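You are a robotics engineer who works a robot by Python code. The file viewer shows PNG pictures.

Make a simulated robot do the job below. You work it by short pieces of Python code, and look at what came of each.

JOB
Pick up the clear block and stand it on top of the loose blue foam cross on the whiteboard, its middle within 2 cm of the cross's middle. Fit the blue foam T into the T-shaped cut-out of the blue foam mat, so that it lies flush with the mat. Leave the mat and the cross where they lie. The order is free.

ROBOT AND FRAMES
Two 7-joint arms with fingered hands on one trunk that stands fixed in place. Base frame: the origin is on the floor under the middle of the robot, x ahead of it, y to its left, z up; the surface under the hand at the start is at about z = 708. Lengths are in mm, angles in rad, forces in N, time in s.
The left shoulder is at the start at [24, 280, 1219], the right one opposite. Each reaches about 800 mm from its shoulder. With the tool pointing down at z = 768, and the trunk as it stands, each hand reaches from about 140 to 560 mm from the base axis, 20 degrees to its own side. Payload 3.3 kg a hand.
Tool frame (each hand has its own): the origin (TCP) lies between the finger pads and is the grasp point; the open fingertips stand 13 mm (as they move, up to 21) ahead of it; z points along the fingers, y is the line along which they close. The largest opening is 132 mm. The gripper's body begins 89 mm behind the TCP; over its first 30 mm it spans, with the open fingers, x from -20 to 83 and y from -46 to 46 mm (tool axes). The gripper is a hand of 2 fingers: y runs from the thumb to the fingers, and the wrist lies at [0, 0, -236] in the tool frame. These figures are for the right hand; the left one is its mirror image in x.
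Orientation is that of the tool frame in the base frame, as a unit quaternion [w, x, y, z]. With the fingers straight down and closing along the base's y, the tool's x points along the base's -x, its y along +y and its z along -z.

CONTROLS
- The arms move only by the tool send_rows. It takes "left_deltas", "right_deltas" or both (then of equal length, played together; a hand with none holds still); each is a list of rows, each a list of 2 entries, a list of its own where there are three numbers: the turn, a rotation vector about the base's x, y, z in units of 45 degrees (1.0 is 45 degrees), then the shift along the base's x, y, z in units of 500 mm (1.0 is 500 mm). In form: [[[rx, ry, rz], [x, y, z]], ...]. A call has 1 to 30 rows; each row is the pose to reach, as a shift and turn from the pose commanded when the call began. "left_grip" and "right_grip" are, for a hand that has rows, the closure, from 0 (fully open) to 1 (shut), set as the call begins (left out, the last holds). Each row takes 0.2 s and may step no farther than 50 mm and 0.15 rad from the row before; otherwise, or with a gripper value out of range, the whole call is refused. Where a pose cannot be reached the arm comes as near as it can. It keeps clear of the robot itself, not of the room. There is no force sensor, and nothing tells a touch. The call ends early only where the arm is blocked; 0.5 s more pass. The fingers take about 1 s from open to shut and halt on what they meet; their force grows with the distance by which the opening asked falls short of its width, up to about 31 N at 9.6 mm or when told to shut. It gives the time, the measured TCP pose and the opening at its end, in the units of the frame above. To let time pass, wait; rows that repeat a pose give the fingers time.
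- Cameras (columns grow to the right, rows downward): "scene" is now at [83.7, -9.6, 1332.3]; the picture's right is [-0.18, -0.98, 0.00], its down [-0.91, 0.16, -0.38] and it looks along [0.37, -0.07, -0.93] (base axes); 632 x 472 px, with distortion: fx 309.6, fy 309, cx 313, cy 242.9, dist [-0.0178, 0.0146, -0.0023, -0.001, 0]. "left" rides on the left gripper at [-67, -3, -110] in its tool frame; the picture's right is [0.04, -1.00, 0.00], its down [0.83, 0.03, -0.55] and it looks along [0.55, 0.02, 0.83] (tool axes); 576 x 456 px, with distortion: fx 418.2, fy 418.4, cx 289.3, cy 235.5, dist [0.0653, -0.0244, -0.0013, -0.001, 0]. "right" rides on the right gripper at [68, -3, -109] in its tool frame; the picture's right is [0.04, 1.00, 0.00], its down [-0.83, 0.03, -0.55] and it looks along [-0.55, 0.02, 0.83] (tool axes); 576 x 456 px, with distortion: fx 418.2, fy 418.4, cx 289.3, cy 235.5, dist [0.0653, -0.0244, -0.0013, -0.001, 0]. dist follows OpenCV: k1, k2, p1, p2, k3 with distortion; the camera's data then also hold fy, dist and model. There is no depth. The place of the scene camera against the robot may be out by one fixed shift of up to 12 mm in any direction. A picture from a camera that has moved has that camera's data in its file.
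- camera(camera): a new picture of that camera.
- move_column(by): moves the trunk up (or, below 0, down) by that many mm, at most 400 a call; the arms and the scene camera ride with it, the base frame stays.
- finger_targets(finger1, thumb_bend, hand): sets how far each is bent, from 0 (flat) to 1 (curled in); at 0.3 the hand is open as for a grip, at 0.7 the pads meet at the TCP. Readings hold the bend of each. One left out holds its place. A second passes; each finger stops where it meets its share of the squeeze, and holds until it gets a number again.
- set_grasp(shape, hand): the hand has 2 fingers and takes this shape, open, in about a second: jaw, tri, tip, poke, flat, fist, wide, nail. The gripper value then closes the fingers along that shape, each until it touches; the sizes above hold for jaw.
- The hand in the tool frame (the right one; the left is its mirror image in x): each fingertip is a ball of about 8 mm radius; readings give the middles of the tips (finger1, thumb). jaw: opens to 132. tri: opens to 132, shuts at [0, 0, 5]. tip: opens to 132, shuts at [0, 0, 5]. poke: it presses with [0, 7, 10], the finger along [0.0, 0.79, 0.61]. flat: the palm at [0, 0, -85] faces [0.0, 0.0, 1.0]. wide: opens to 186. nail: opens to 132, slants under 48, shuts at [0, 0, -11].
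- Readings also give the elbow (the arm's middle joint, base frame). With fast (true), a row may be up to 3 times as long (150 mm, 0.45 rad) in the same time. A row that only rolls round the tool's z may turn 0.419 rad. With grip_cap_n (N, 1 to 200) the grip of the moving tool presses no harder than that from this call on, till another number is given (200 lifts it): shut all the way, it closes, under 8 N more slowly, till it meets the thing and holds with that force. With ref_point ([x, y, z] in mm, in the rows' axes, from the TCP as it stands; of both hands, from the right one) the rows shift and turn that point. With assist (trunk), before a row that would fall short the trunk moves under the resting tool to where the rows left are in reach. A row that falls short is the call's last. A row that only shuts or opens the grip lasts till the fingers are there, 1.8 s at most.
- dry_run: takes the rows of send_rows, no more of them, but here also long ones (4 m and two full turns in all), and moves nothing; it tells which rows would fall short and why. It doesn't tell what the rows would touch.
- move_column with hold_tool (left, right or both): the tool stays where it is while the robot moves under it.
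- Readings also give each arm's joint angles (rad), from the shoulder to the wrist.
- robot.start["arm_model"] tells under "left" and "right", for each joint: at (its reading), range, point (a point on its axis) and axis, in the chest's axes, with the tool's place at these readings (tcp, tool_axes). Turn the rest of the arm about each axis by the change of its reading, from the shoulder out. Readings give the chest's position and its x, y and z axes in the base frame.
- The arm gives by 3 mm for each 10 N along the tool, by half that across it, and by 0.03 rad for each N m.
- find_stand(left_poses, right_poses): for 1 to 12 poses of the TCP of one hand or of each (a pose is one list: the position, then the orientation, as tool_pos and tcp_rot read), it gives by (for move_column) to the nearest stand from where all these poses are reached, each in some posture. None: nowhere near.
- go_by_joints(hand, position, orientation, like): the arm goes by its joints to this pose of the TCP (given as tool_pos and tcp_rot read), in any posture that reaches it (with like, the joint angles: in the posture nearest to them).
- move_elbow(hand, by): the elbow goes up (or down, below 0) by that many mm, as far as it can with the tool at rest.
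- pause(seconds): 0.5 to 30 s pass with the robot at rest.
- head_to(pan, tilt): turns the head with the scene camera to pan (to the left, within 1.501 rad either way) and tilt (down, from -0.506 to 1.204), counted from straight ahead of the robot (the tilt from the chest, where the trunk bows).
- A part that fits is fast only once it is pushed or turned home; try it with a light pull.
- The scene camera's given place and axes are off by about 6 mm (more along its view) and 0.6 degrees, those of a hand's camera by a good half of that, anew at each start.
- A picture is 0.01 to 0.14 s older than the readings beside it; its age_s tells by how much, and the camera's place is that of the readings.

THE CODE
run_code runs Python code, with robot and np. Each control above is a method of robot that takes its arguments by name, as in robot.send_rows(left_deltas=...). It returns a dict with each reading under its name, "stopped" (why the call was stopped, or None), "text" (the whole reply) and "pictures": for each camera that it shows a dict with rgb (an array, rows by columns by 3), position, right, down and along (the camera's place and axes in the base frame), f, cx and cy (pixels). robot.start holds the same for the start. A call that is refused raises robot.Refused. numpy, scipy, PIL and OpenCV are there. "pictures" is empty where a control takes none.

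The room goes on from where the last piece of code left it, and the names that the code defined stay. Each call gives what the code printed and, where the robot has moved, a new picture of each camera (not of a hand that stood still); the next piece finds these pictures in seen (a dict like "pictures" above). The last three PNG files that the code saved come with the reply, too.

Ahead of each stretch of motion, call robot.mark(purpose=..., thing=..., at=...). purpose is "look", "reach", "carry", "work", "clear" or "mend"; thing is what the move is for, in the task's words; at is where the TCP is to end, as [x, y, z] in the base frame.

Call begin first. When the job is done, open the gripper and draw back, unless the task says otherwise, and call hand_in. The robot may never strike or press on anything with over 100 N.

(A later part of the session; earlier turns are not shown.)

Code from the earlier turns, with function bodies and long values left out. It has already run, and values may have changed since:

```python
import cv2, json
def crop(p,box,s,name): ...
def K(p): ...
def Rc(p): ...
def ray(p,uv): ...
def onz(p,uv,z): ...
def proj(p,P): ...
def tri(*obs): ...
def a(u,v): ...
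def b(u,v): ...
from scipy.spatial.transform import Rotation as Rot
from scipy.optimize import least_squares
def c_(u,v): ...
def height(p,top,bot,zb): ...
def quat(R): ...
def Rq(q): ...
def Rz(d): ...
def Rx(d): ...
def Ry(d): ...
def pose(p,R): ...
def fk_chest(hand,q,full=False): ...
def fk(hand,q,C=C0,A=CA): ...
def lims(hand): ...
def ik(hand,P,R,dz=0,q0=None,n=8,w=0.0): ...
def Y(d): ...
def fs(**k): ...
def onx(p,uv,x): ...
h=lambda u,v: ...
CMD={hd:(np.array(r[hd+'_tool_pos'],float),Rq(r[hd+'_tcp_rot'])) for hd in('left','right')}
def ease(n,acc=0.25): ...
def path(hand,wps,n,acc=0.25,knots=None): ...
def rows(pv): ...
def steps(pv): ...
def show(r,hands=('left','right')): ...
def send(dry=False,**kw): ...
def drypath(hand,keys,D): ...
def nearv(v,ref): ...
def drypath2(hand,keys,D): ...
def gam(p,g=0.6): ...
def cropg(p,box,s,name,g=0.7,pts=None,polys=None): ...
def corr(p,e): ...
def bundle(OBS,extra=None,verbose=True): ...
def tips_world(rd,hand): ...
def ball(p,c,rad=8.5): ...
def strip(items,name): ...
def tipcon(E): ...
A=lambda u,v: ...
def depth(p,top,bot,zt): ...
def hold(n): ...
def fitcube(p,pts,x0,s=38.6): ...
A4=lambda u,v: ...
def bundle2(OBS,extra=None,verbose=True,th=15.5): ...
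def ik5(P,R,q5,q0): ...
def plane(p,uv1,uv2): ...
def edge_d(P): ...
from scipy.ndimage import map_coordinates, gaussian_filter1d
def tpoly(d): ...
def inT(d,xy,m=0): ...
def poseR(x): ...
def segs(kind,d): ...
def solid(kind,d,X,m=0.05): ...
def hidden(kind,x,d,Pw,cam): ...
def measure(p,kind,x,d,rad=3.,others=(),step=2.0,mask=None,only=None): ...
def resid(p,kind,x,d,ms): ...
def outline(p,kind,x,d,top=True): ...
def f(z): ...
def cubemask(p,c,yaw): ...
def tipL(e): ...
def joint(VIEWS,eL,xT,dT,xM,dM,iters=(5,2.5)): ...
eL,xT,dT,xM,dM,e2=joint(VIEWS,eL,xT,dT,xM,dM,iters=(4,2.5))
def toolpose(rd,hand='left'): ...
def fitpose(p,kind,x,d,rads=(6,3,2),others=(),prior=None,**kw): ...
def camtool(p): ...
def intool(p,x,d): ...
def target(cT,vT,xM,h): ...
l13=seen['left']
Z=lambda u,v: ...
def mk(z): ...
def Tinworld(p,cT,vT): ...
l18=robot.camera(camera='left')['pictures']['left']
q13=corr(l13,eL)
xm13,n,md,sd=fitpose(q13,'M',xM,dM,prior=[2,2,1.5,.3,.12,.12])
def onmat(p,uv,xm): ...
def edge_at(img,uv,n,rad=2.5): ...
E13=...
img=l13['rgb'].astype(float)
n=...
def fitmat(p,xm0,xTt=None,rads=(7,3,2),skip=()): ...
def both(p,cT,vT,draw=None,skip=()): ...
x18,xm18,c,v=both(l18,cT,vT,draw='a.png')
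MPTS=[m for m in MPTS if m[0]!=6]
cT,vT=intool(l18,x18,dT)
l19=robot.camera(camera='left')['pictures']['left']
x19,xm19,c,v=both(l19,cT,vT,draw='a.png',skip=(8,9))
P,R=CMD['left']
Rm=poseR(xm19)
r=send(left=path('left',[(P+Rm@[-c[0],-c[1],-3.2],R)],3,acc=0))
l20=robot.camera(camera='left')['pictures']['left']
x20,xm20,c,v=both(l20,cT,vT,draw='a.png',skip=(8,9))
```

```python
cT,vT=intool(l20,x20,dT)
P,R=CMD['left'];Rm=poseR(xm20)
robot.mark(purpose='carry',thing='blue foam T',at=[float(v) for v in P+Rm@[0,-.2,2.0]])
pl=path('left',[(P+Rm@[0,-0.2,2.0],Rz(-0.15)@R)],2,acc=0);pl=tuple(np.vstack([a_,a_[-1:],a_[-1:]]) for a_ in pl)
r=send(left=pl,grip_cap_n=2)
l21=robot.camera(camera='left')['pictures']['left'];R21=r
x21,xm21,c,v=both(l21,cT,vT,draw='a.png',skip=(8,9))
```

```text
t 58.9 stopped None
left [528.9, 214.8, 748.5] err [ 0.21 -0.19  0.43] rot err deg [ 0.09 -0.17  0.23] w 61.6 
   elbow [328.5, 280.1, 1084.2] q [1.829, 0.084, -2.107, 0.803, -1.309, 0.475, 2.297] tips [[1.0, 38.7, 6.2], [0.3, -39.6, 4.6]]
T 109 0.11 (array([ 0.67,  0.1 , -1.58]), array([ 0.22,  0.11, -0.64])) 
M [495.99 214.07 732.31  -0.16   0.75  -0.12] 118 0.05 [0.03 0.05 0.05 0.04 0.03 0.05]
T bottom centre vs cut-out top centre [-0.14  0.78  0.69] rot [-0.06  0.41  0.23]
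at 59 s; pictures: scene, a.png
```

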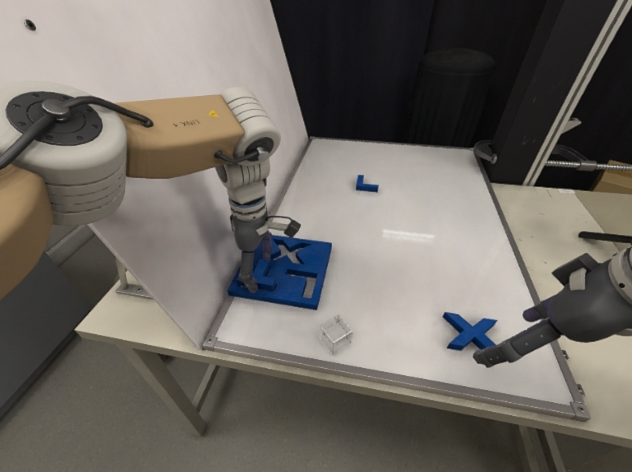

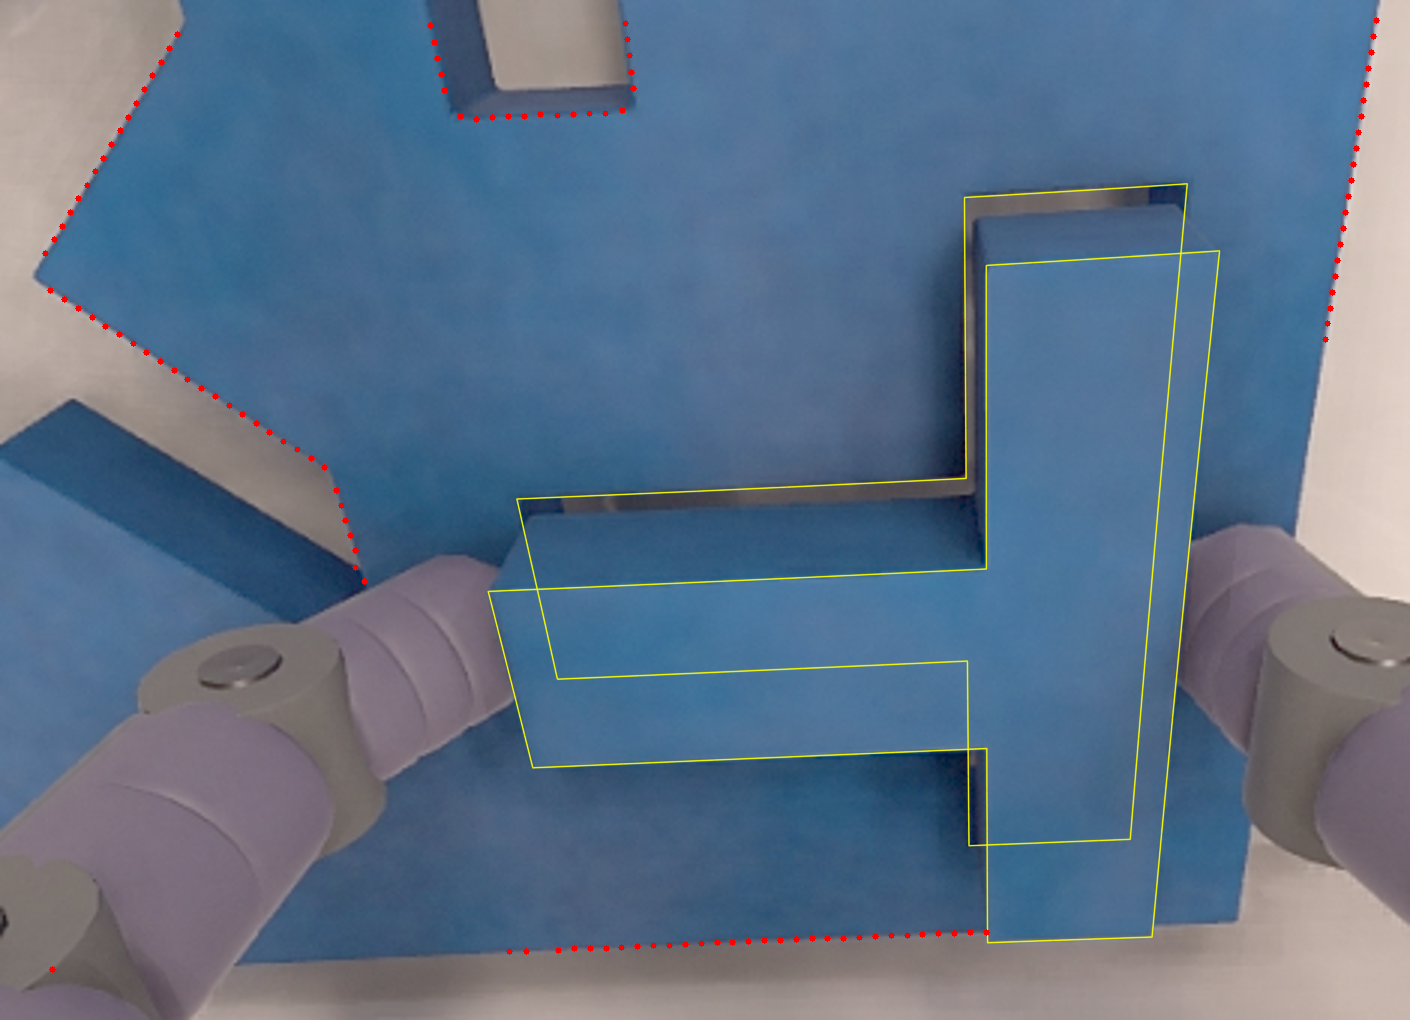

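```python
cT,vT=intool(l21,x21,dT)
P,R=CMD['left'];Rm=poseR(xm21)
robot.mark(purpose='carry',thing='blue foam T',at=[float(v) for v in P+Rm@[0.1,-1.0,0]])
r=send(left=path('left',[(P+Rm@[0.1,-1.0,0.1],R)],2,acc=0))
l22=robot.camera(camera='left')['pictures']['left'];R22=r
x22,xm22,c,v=both(l22,cT,vT,skip=(8,9))
cropg(l22,(130,30,470,340),4,'b.png',g=0.5)
```

```text
t 59.6 stopped None
left [528.7, 214.1, 748.4] err [-0.09  0.11  0.24] rot err deg [ 0.17 -0.25  0.31] w 61.6 
   elbow [328.5, 280.1, 1084.2] q [1.827, 0.082, -2.105, 0.803, -1.309, 0.469, 2.302] tips [[-0.5, 38.5, 5.3], [0.3, -39.6, 4.6]]
T 109 0.11 (array([ 0.68,  0.12, -1.6 ]), array([ 0.19,  0.09, -0.65])) 
M [496.66 213.57 732.65  -0.06   0.77  -0.11] 117 0.06 [0.03 0.05 0.05 0.04 0.03 0.05]
T bottom centre vs cut-out top centre [-0.18  0.29  0.57] rot [-0.02  0.36  0.32]
at 60 s; pictures: scene, b.png
```

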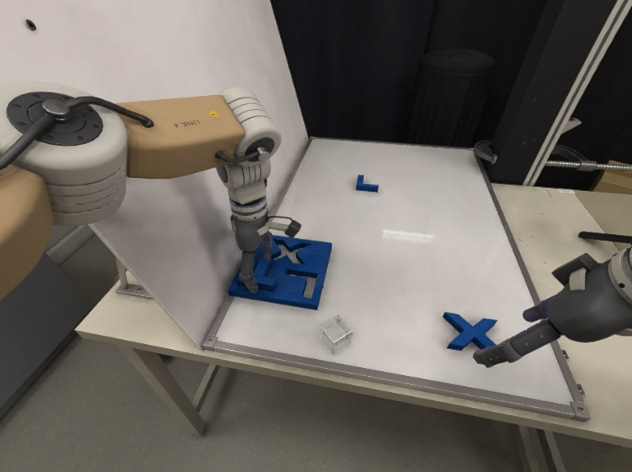

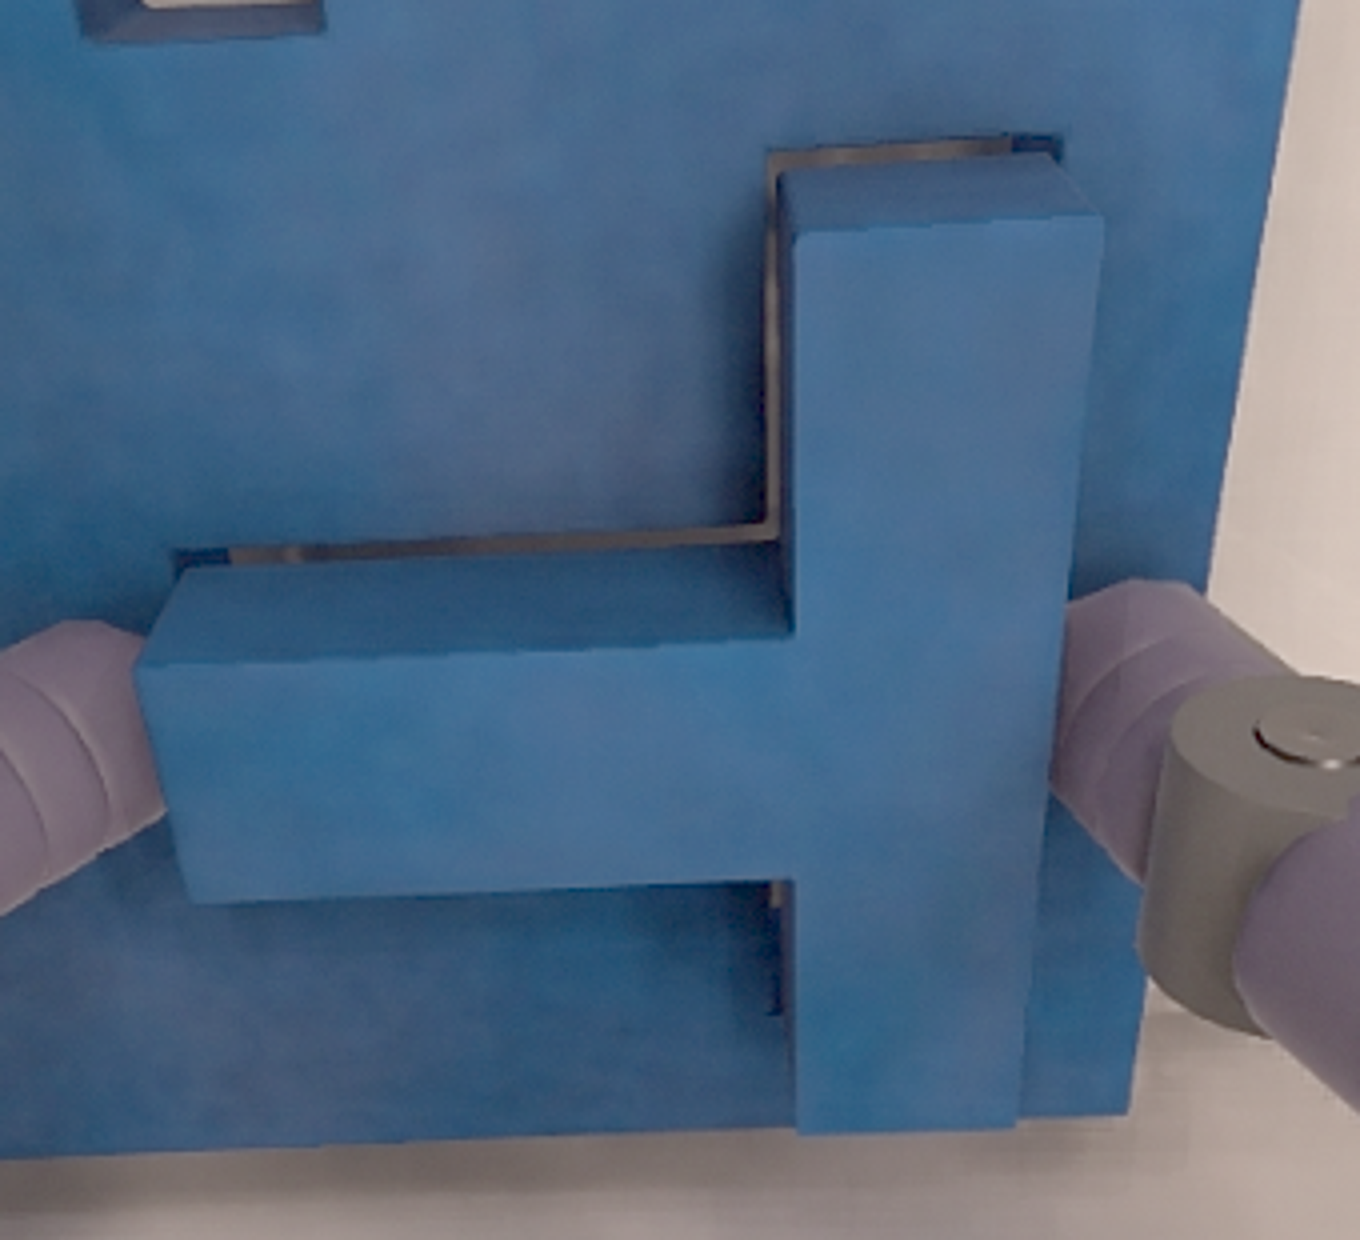

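```python
P,R=CMD['left'];Rm=poseR(xm22)
r=send(left=path('left',[(P+Rm@[0.15,-0.5,0],R)],1,acc=0))
l23=robot.camera(camera='left')['pictures']['left']
x23,xm23,c,v=both(l23,cT,vT,skip=(8,9))
if abs(c[0])<.4 and abs(c[1])<.4:
    robot.mark(purpose='clear',thing='blue foam T',at=[float(v) for v in CMD['left'][0]])
    r=send(left=hold(1),left_grip=0.43)
    l24=robot.camera(camera='left')['pictures']['left'];R24=r
    cropg(l24,(130,30,470,340),4,'b.png',g=0.5)
```

```text
t 59.9 stopped None
left [528.8, 214.0, 748.3] err [-0.14  0.51  0.14] rot err deg [ 0.17 -0.25  0.31] w 61.6 
   elbow [328.5, 280.1, 1084.2] q [1.827, 0.082, -2.105, 0.803, -1.309, 0.469, 2.302] tips [[-0.5, 38.5, 5.3], [0.3, -39.6, 4.6]]
T 110 0.09 (array([ 0.65,  0.1 , -1.65]), array([ 0.18,  0.06, -0.65])) 
M [496.59 213.52 732.62  -0.06   0.77  -0.09] 117 0.06 [0.03 0.05 0.05 0.04 0.03 0.05]
T bottom centre vs cut-out top centre [-0.14  0.24  0.59] rot [-0.03  0.3   0.36]
t 61.0 stopped None
left [528.5, 213.6, 748.5] err [-0.44  0.11  0.34] rot err deg [ 0.09 -0.17  0.23] w 77.0 
   elbow [328.5, 280.1, 1084.2] q [1.827, 0.08, -2.105, 0.805, -1.309, 0.469, 2.302] tips [[0.1, 47.5, 4.8], [-0.2, -46.5, 5.0]]
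at 61 s; pictures: scene, left, b.png
```

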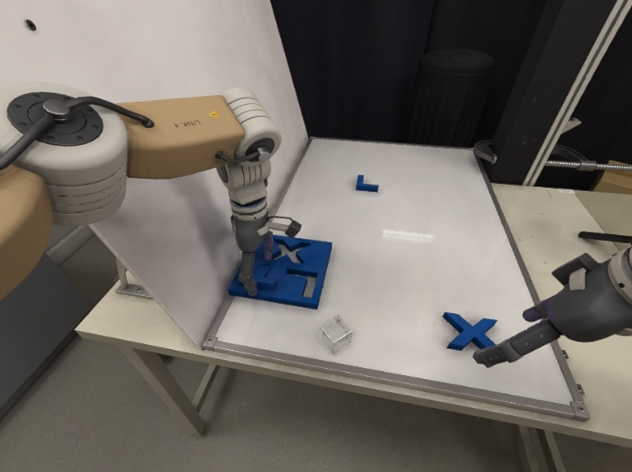

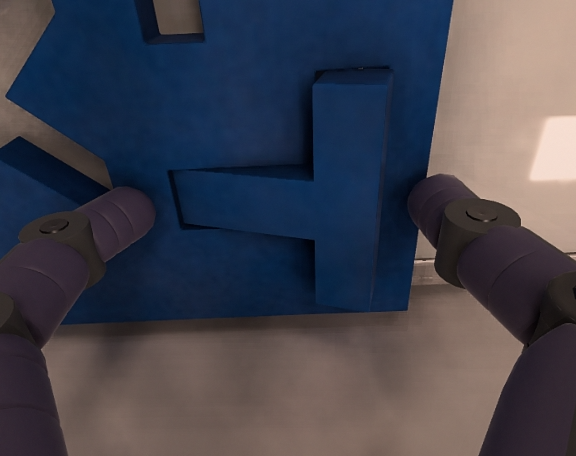

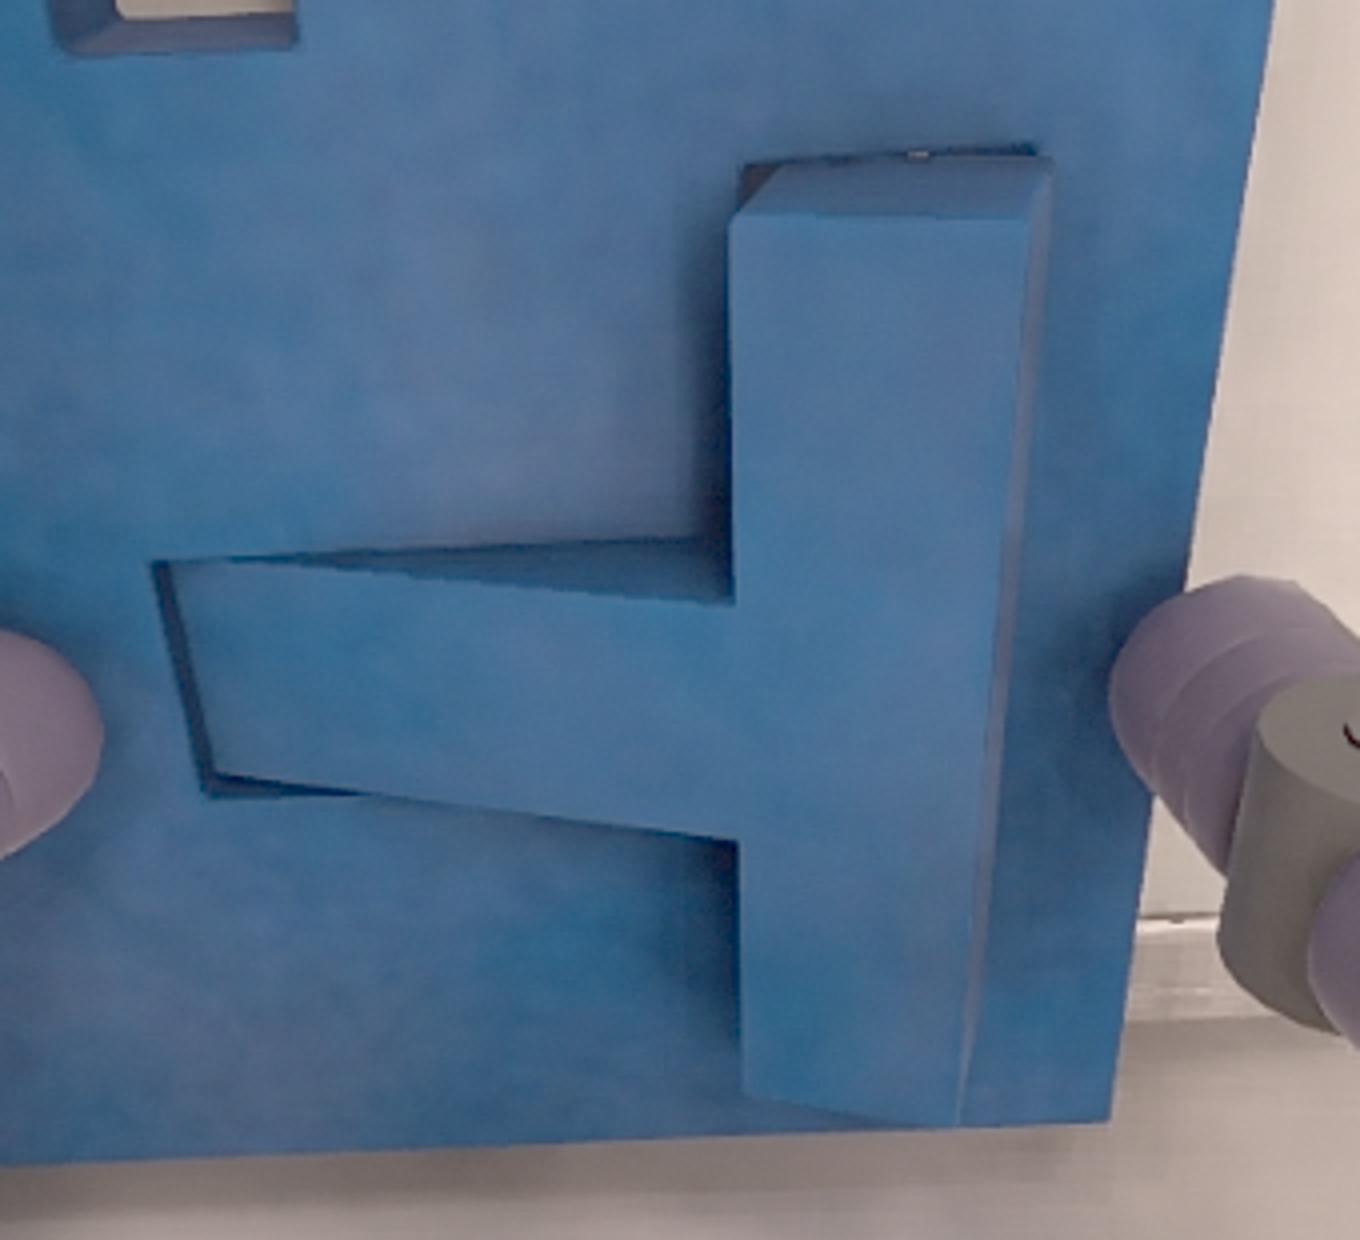

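```python
q=corr(l24,eL)
Bq=lambda u,v:(130+(u+.5)/4-.5,30+(v+.5)/4-.5)
xm24,ms,md,sd=fitmat(l24,xM+[2,0,0,0,0,0],None,skip=(8,9));print(xm24,len(ms),md)
tp=np.c_[tpoly(dT),np.zeros(8)]
P3_=np.vstack([tp[[0,1,2,4,5,6,7]],tp[[0]]-[0,0,dT[5]]])
uv=[Bq(1027,221),Bq(729,216),Bq(735,604),Bq(216,772),Bq(738,840),Bq(743,1095),Bq(958,1127),Bq(1054,157)]
s=least_squares(lambda z:(proj(q,P3_@poseR(z).T+z[:3])-uv).ravel(),[500,214,748,0,0,15]);print(s.x,abs(s.fun).max())
x24,n,md,sd=fitpose(q,'T',s.x,dT,rads=(2,2),others=[('M',xm24,dM)],prior=[.5]*6,only=range(8));print(x24,n,md)
def rel(x,xm):
    V=np.vstack([tp,tp-[0,0,dT[5]]]);return (V@poseR(x).T+x[:3]-xm[:3])@poseR(xm)
print(rel(x24,xm24))
Pt,Rt=camtool(l24);print('tool in mat',(Pt-xm24[:3])@poseR(xm24))
cropg(l24,(0,0,470,340),3,'a.png',g=0.5,pts=[m[1] for m in ms],polys=[outline(q,'M',xm24,dM),outline(q,'T',x24,dT)])
r24=robot.camera(camera='right')['pictures']['right']
cropg(r24,(350,260,510,400),8,'b.png',g=0.6)
cropg(seen['scene'],(220,225,340,315),10,'c.png',g=0.6)
```

```text
[496.46 214.91 732.53  -0.14   0.7   -0.1 ] 115 0.053363739046710545
[500.09 214.46 748.92  -0.13   0.74  16.85] 0.5560584978976522
[500.21 214.3  749.46  -0.19   0.72  17.27] 124 0.19271211548452205
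[[  3.74 -37.58  16.91]
 [ 21.32 -37.6   11.42]
 [ 21.34 -10.58  11.43]
 [ 65.56 -10.62  -2.41]
 [ 65.58   9.71  -2.4 ]
 [ 21.37   9.75  11.43]
 [ 21.39  36.65  11.44]
 [  3.82  36.67  16.94]
 [ -1.18 -37.57   1.17]
 [ 16.39 -37.59  -4.33]
 [ 16.42 -10.57  -4.32]
 [ 60.63 -10.61 -18.15]
 [ 60.65   9.73 -18.15]
 [ 16.44   9.76  -4.31]
 [ 16.47  36.66  -4.3 ]
 [ -1.11  36.68   1.2 ]]
tool in mat [31.25 -1.01 15.17]
at 61 s; pictures: a.png, b.png, c.png
```

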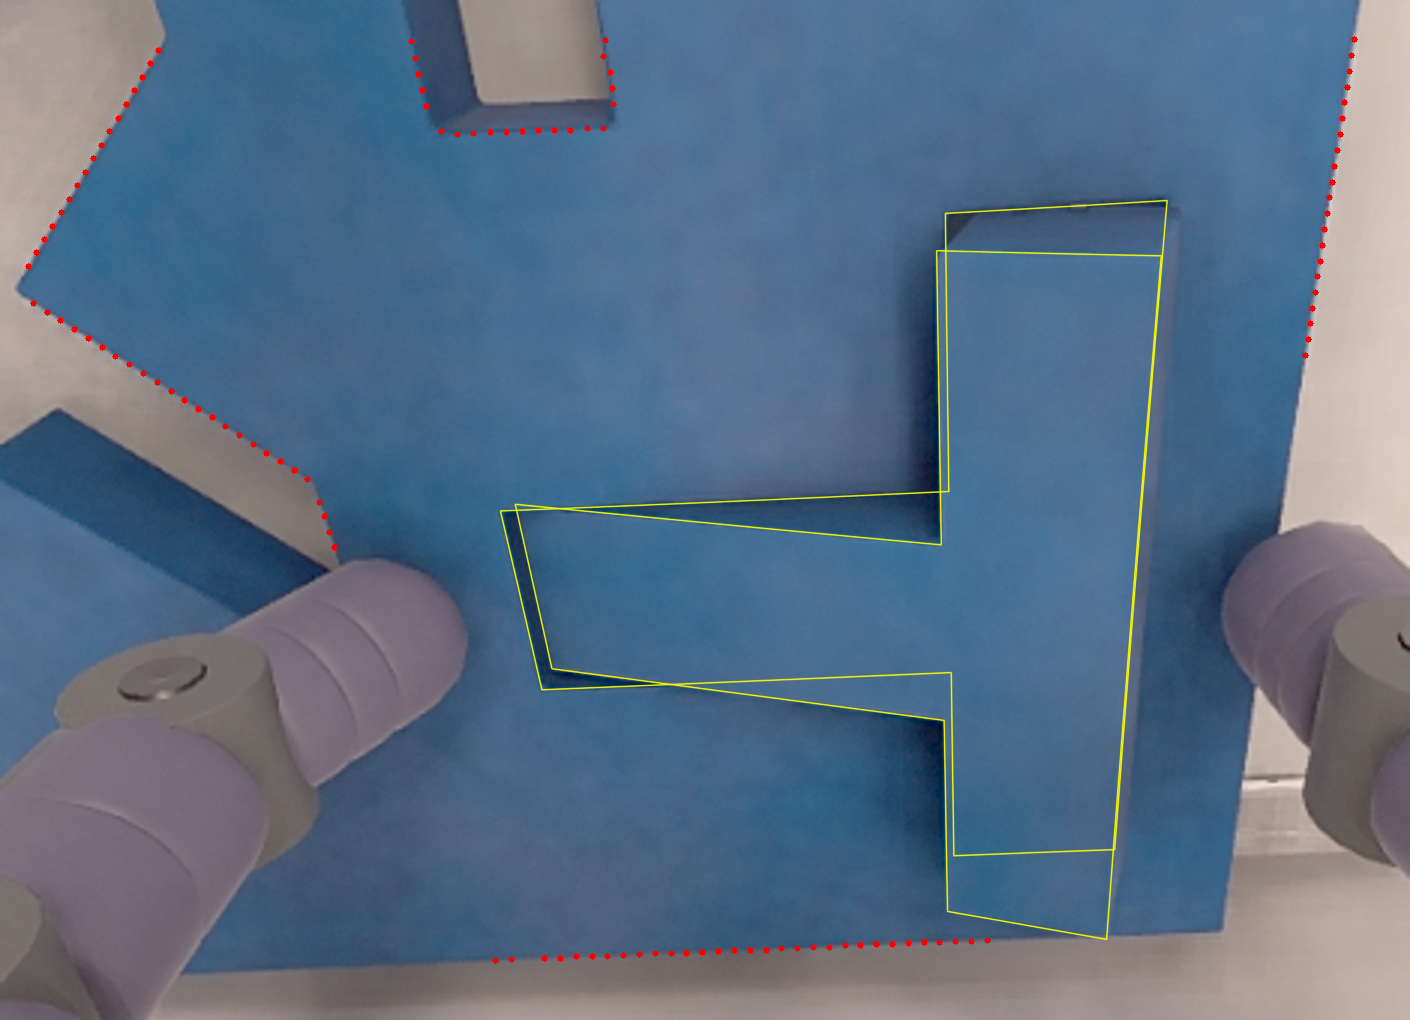

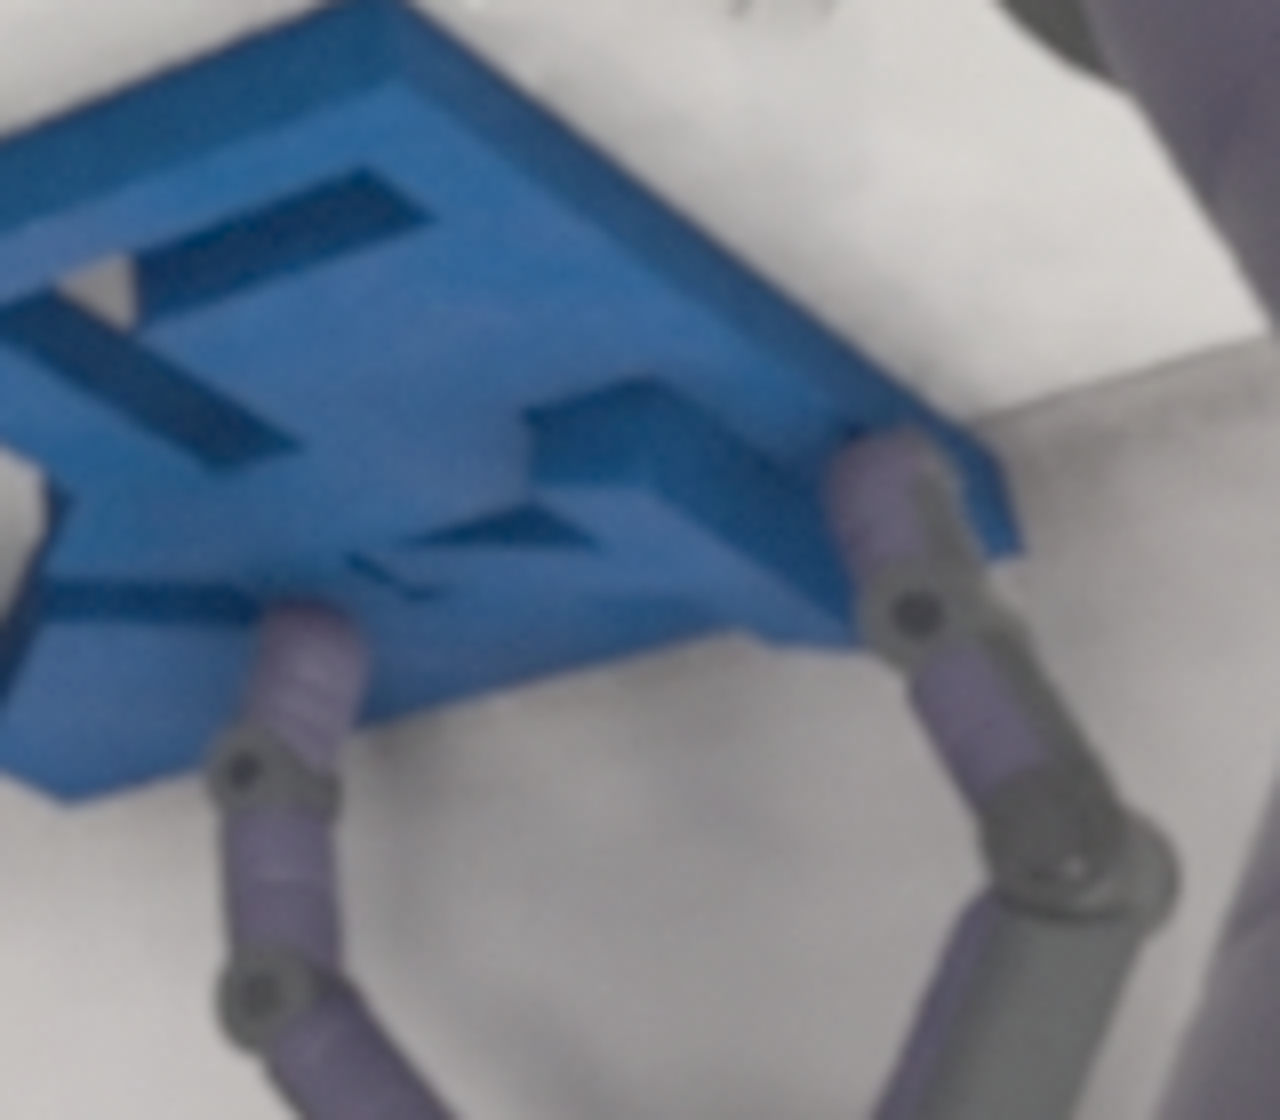

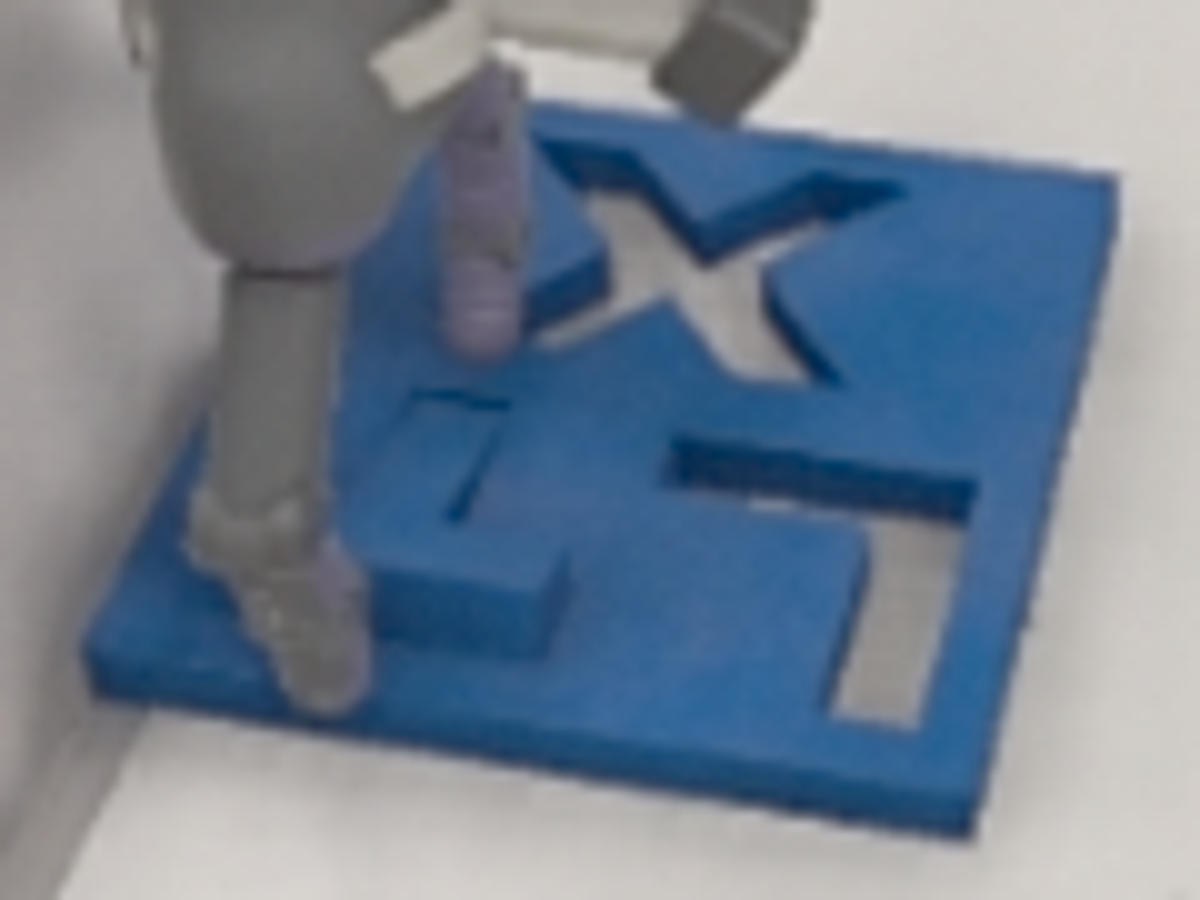

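```python
P,R=CMD['left'];Rm=poseR(xm24)
robot.mark(purpose='mend',thing='blue foam T',at=[float(v) for v in P+Rm@[10,1,2.5]])
r=send(left=path('left',[(P+Rm@[4,0.8,3.0],R),(P+Rm@[10.2,1.0,2.5],R)],7,acc=.4),grip_cap_n=200)
l25=robot.camera(camera='left')['pictures']['left'];R25=r
def state(p,xT0,xm0,draw='a.png',rads=(5,3,2)):
    q=corr(p,eL)
    xm,ms,md,sd=fitmat(p,xm0,None,skip=(8,9),rads=(9,4,2));print('M',xm,len(ms),round(md,2))
    x0=np.array(xT0[0]);x0[:3]+=xm[:3]-xT0[1][:3]
    x,n,md,sd=fitpose(q,'T',x0,dT,rads=rads,others=[('M',xm,dM)],prior=[1.5,.5,2,.5,1,3],only=range(8));print('T',x,n,round(md,2))
    print(rel(x,xm)[[0,3,4,7,8,11,12,15]]);Pt,Rt=camtool(p);print('tool in mat',(Pt-xm[:3])@poseR(xm))
    cropg(p,(60,0,500,340),3,draw,g=0.5,pts=[m[1] for m in ms],polys=[outline(q,'M',xm,dM),outline(q,'T',x,dT)])
    return x,xm
x25,xm25=state(l25,(x24,xm24),xm24)
cropg(l25,(160,30,500,340),4,'b.png',g=0.5)
```

```text
t 62.6 stopped None
left [538.4, 213.2, 749.9] err [-0.74 -1.24 -0.79] rot err deg [0.09 0.15 0.15] w 77.1 
   elbow [326.9, 260.6, 1079.1] q [1.838, 0.009, -2.244, 0.695, -1.26, 0.618, 2.283] tips [[-0.1, 46.9, 5.0], [-0.2, -46.5, 5.0]]
M [498.09 213.81 731.97  -0.14   0.73  -0.14] 121 0.06
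T [502.38 213.03 749.47  -0.29  -0.24  16.43] 126 0.23
[[  4.24 -37.73  18.13]
 [ 66.36 -11.18  -0.78]
 [ 66.41   9.15  -1.13]
 [  4.42  36.51  16.86]
 [ -0.46 -37.98   2.32]
 [ 61.66 -11.44 -16.59]
 [ 61.71   8.89 -16.94]
 [ -0.28  36.26   1.05]]
tool in mat [41.15 -0.22 17.29]
at 63 s; pictures: scene, left, a.png, b.png
```

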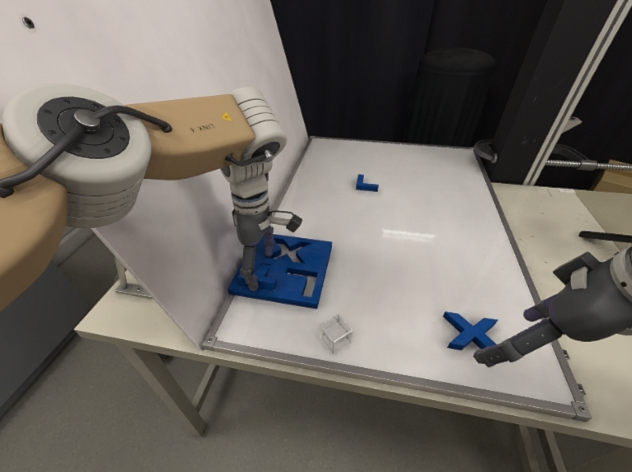

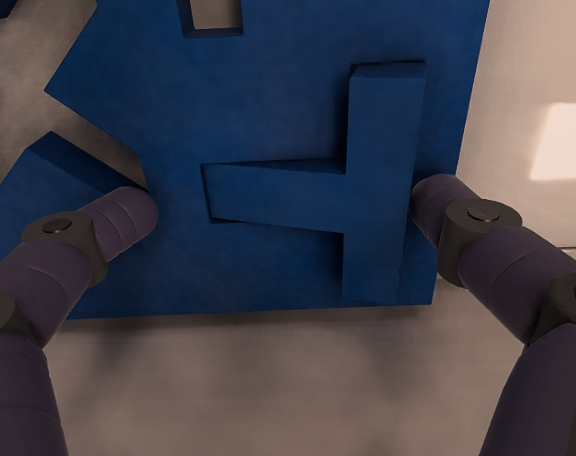

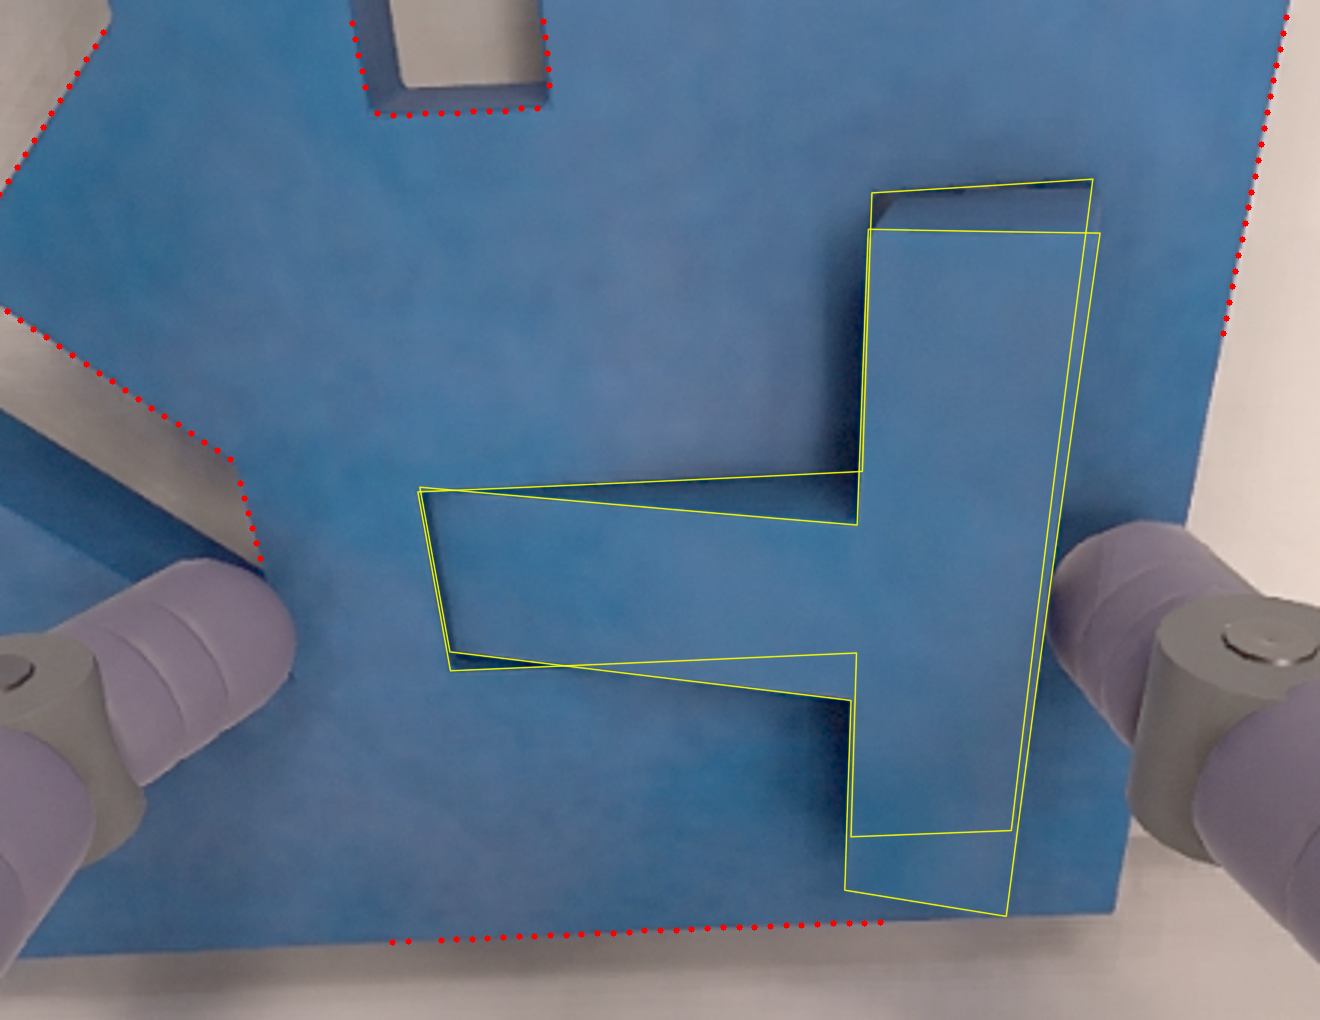

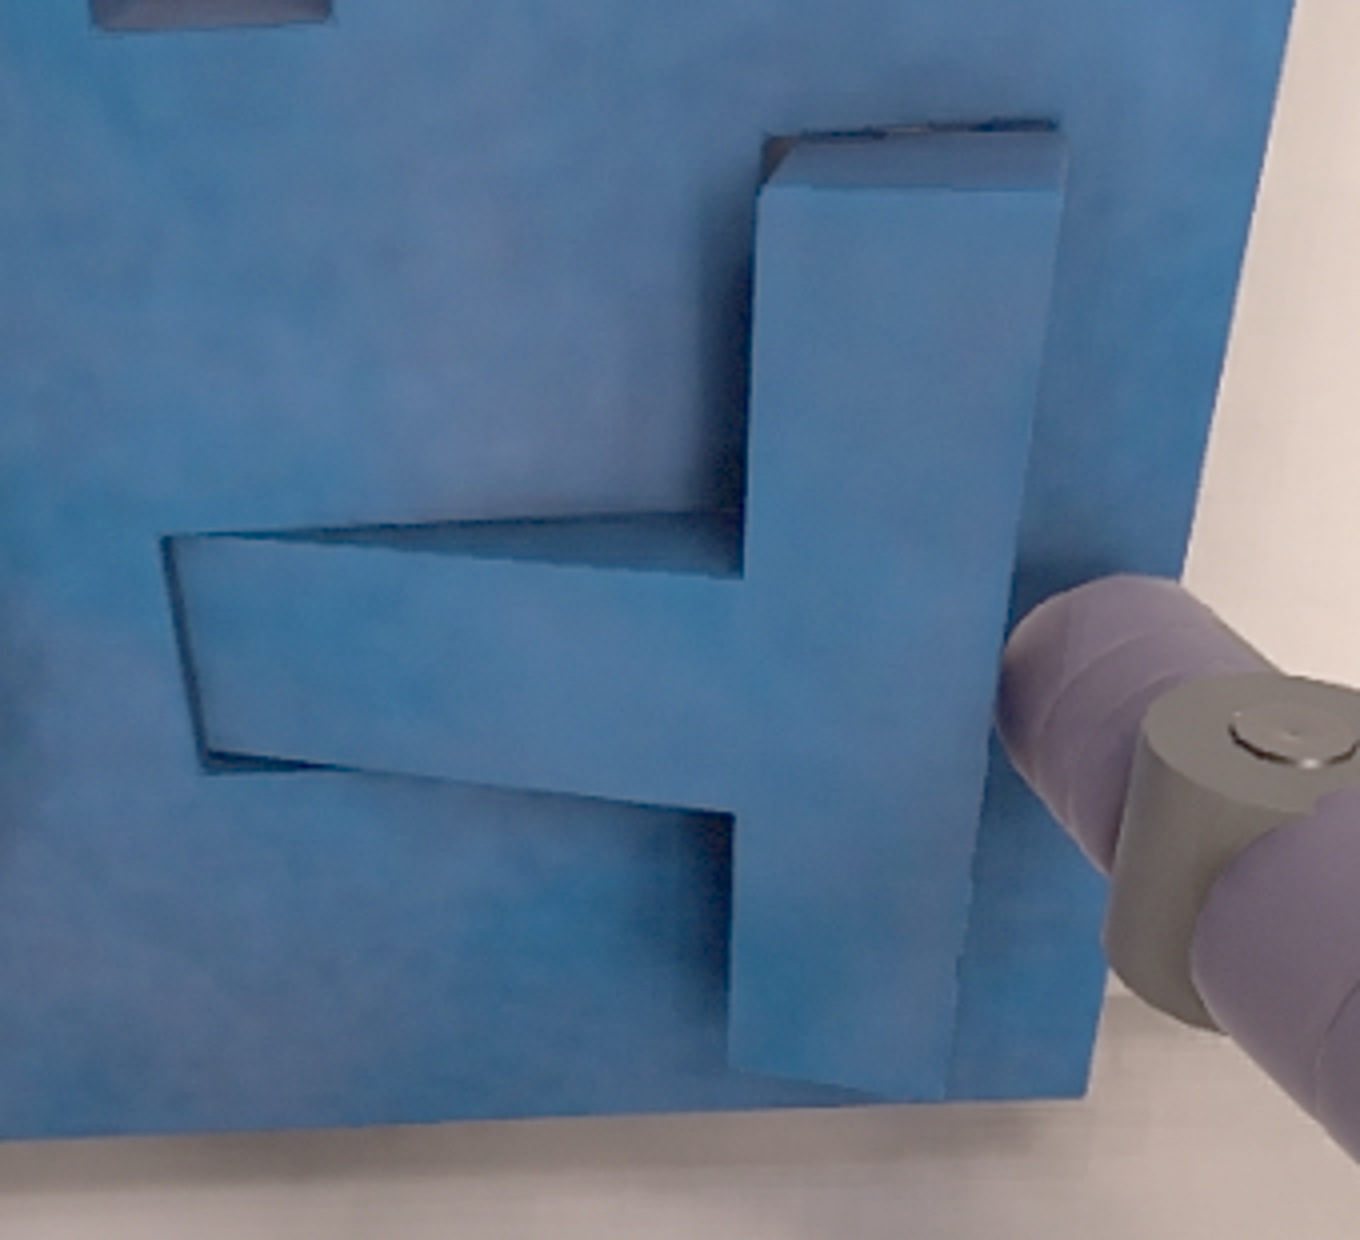

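```python
P,R=CMD['left'];Rm=poseR(xm25);tm=np.array([41.15,-0.22,17.29]);O=P-Rm@tm
W=lambda *v:O+Rm@np.array(v,float)
robot.mark(purpose='work',thing='blue foam T',at=[float(v) for v in W(14,0,16)])
r=send(left=path('left',[(W(37,0,27),R),(W(29,0,38),R)],4))
r=send(left=path('left',[(W(14,0,39),R),(W(13.5,0,33),R),(W(14,0,25),R)],11,knots=[0,.45,.65,1],acc=.15),left_grip=1.0)
l26=robot.camera(camera='left')['pictures']['left'];R26=r
x26,xm26=state(l26,(x25,xm25),xm25)
cropg(l26,(60,0,500,340),3,'b.png',g=0.5)
```

```text
t 63.7 stopped None
left [526.5, 213.7, 770.0] err [-0.44 -0.72 -1.37] rot err deg [ 0.01 -0.09  0.31] w 77.1 
   elbow [327.0, 286.2, 1100.2] q [1.897, 0.094, -2.128, 0.862, -1.319, 0.517, 2.33] tips [[-0.1, 46.9, 5.0], [-0.2, -46.5, 5.0]]
t 66.4 stopped None
left [510.2, 213.3, 758.4] err [-1.77 -1.33  0.07] rot err deg [-0.07 -0.17  0.23] w 8.6 
   elbow [323.7, 306.3, 1105.3] q [1.909, 0.173, -2.103, 1.059, -1.265, 0.443, 2.452] tips [[0.8, 14.7, 6.3], [0.6, -13.9, 5.2]]
M [497.87 214.56 732.48  -0.18   0.75  -0.13] 91 0.08
T [501.91 213.27 750.11  -0.34  -0.44  15.6 ] 80 0.28
[[  3.98 -38.22  18.41]
 [ 66.37 -11.74   0.3 ]
 [ 66.43   8.58  -0.13]
 [  4.19  36.01  16.86]
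 [ -0.49 -38.54   2.53]
 [ 61.9  -12.06 -15.58]
 [ 61.96   8.26 -16.  ]
 [ -0.29  35.69   0.98]]
tool in mat [13.54 -0.61 26.26]
at 66 s; pictures: scene, left, a.png, b.png
```

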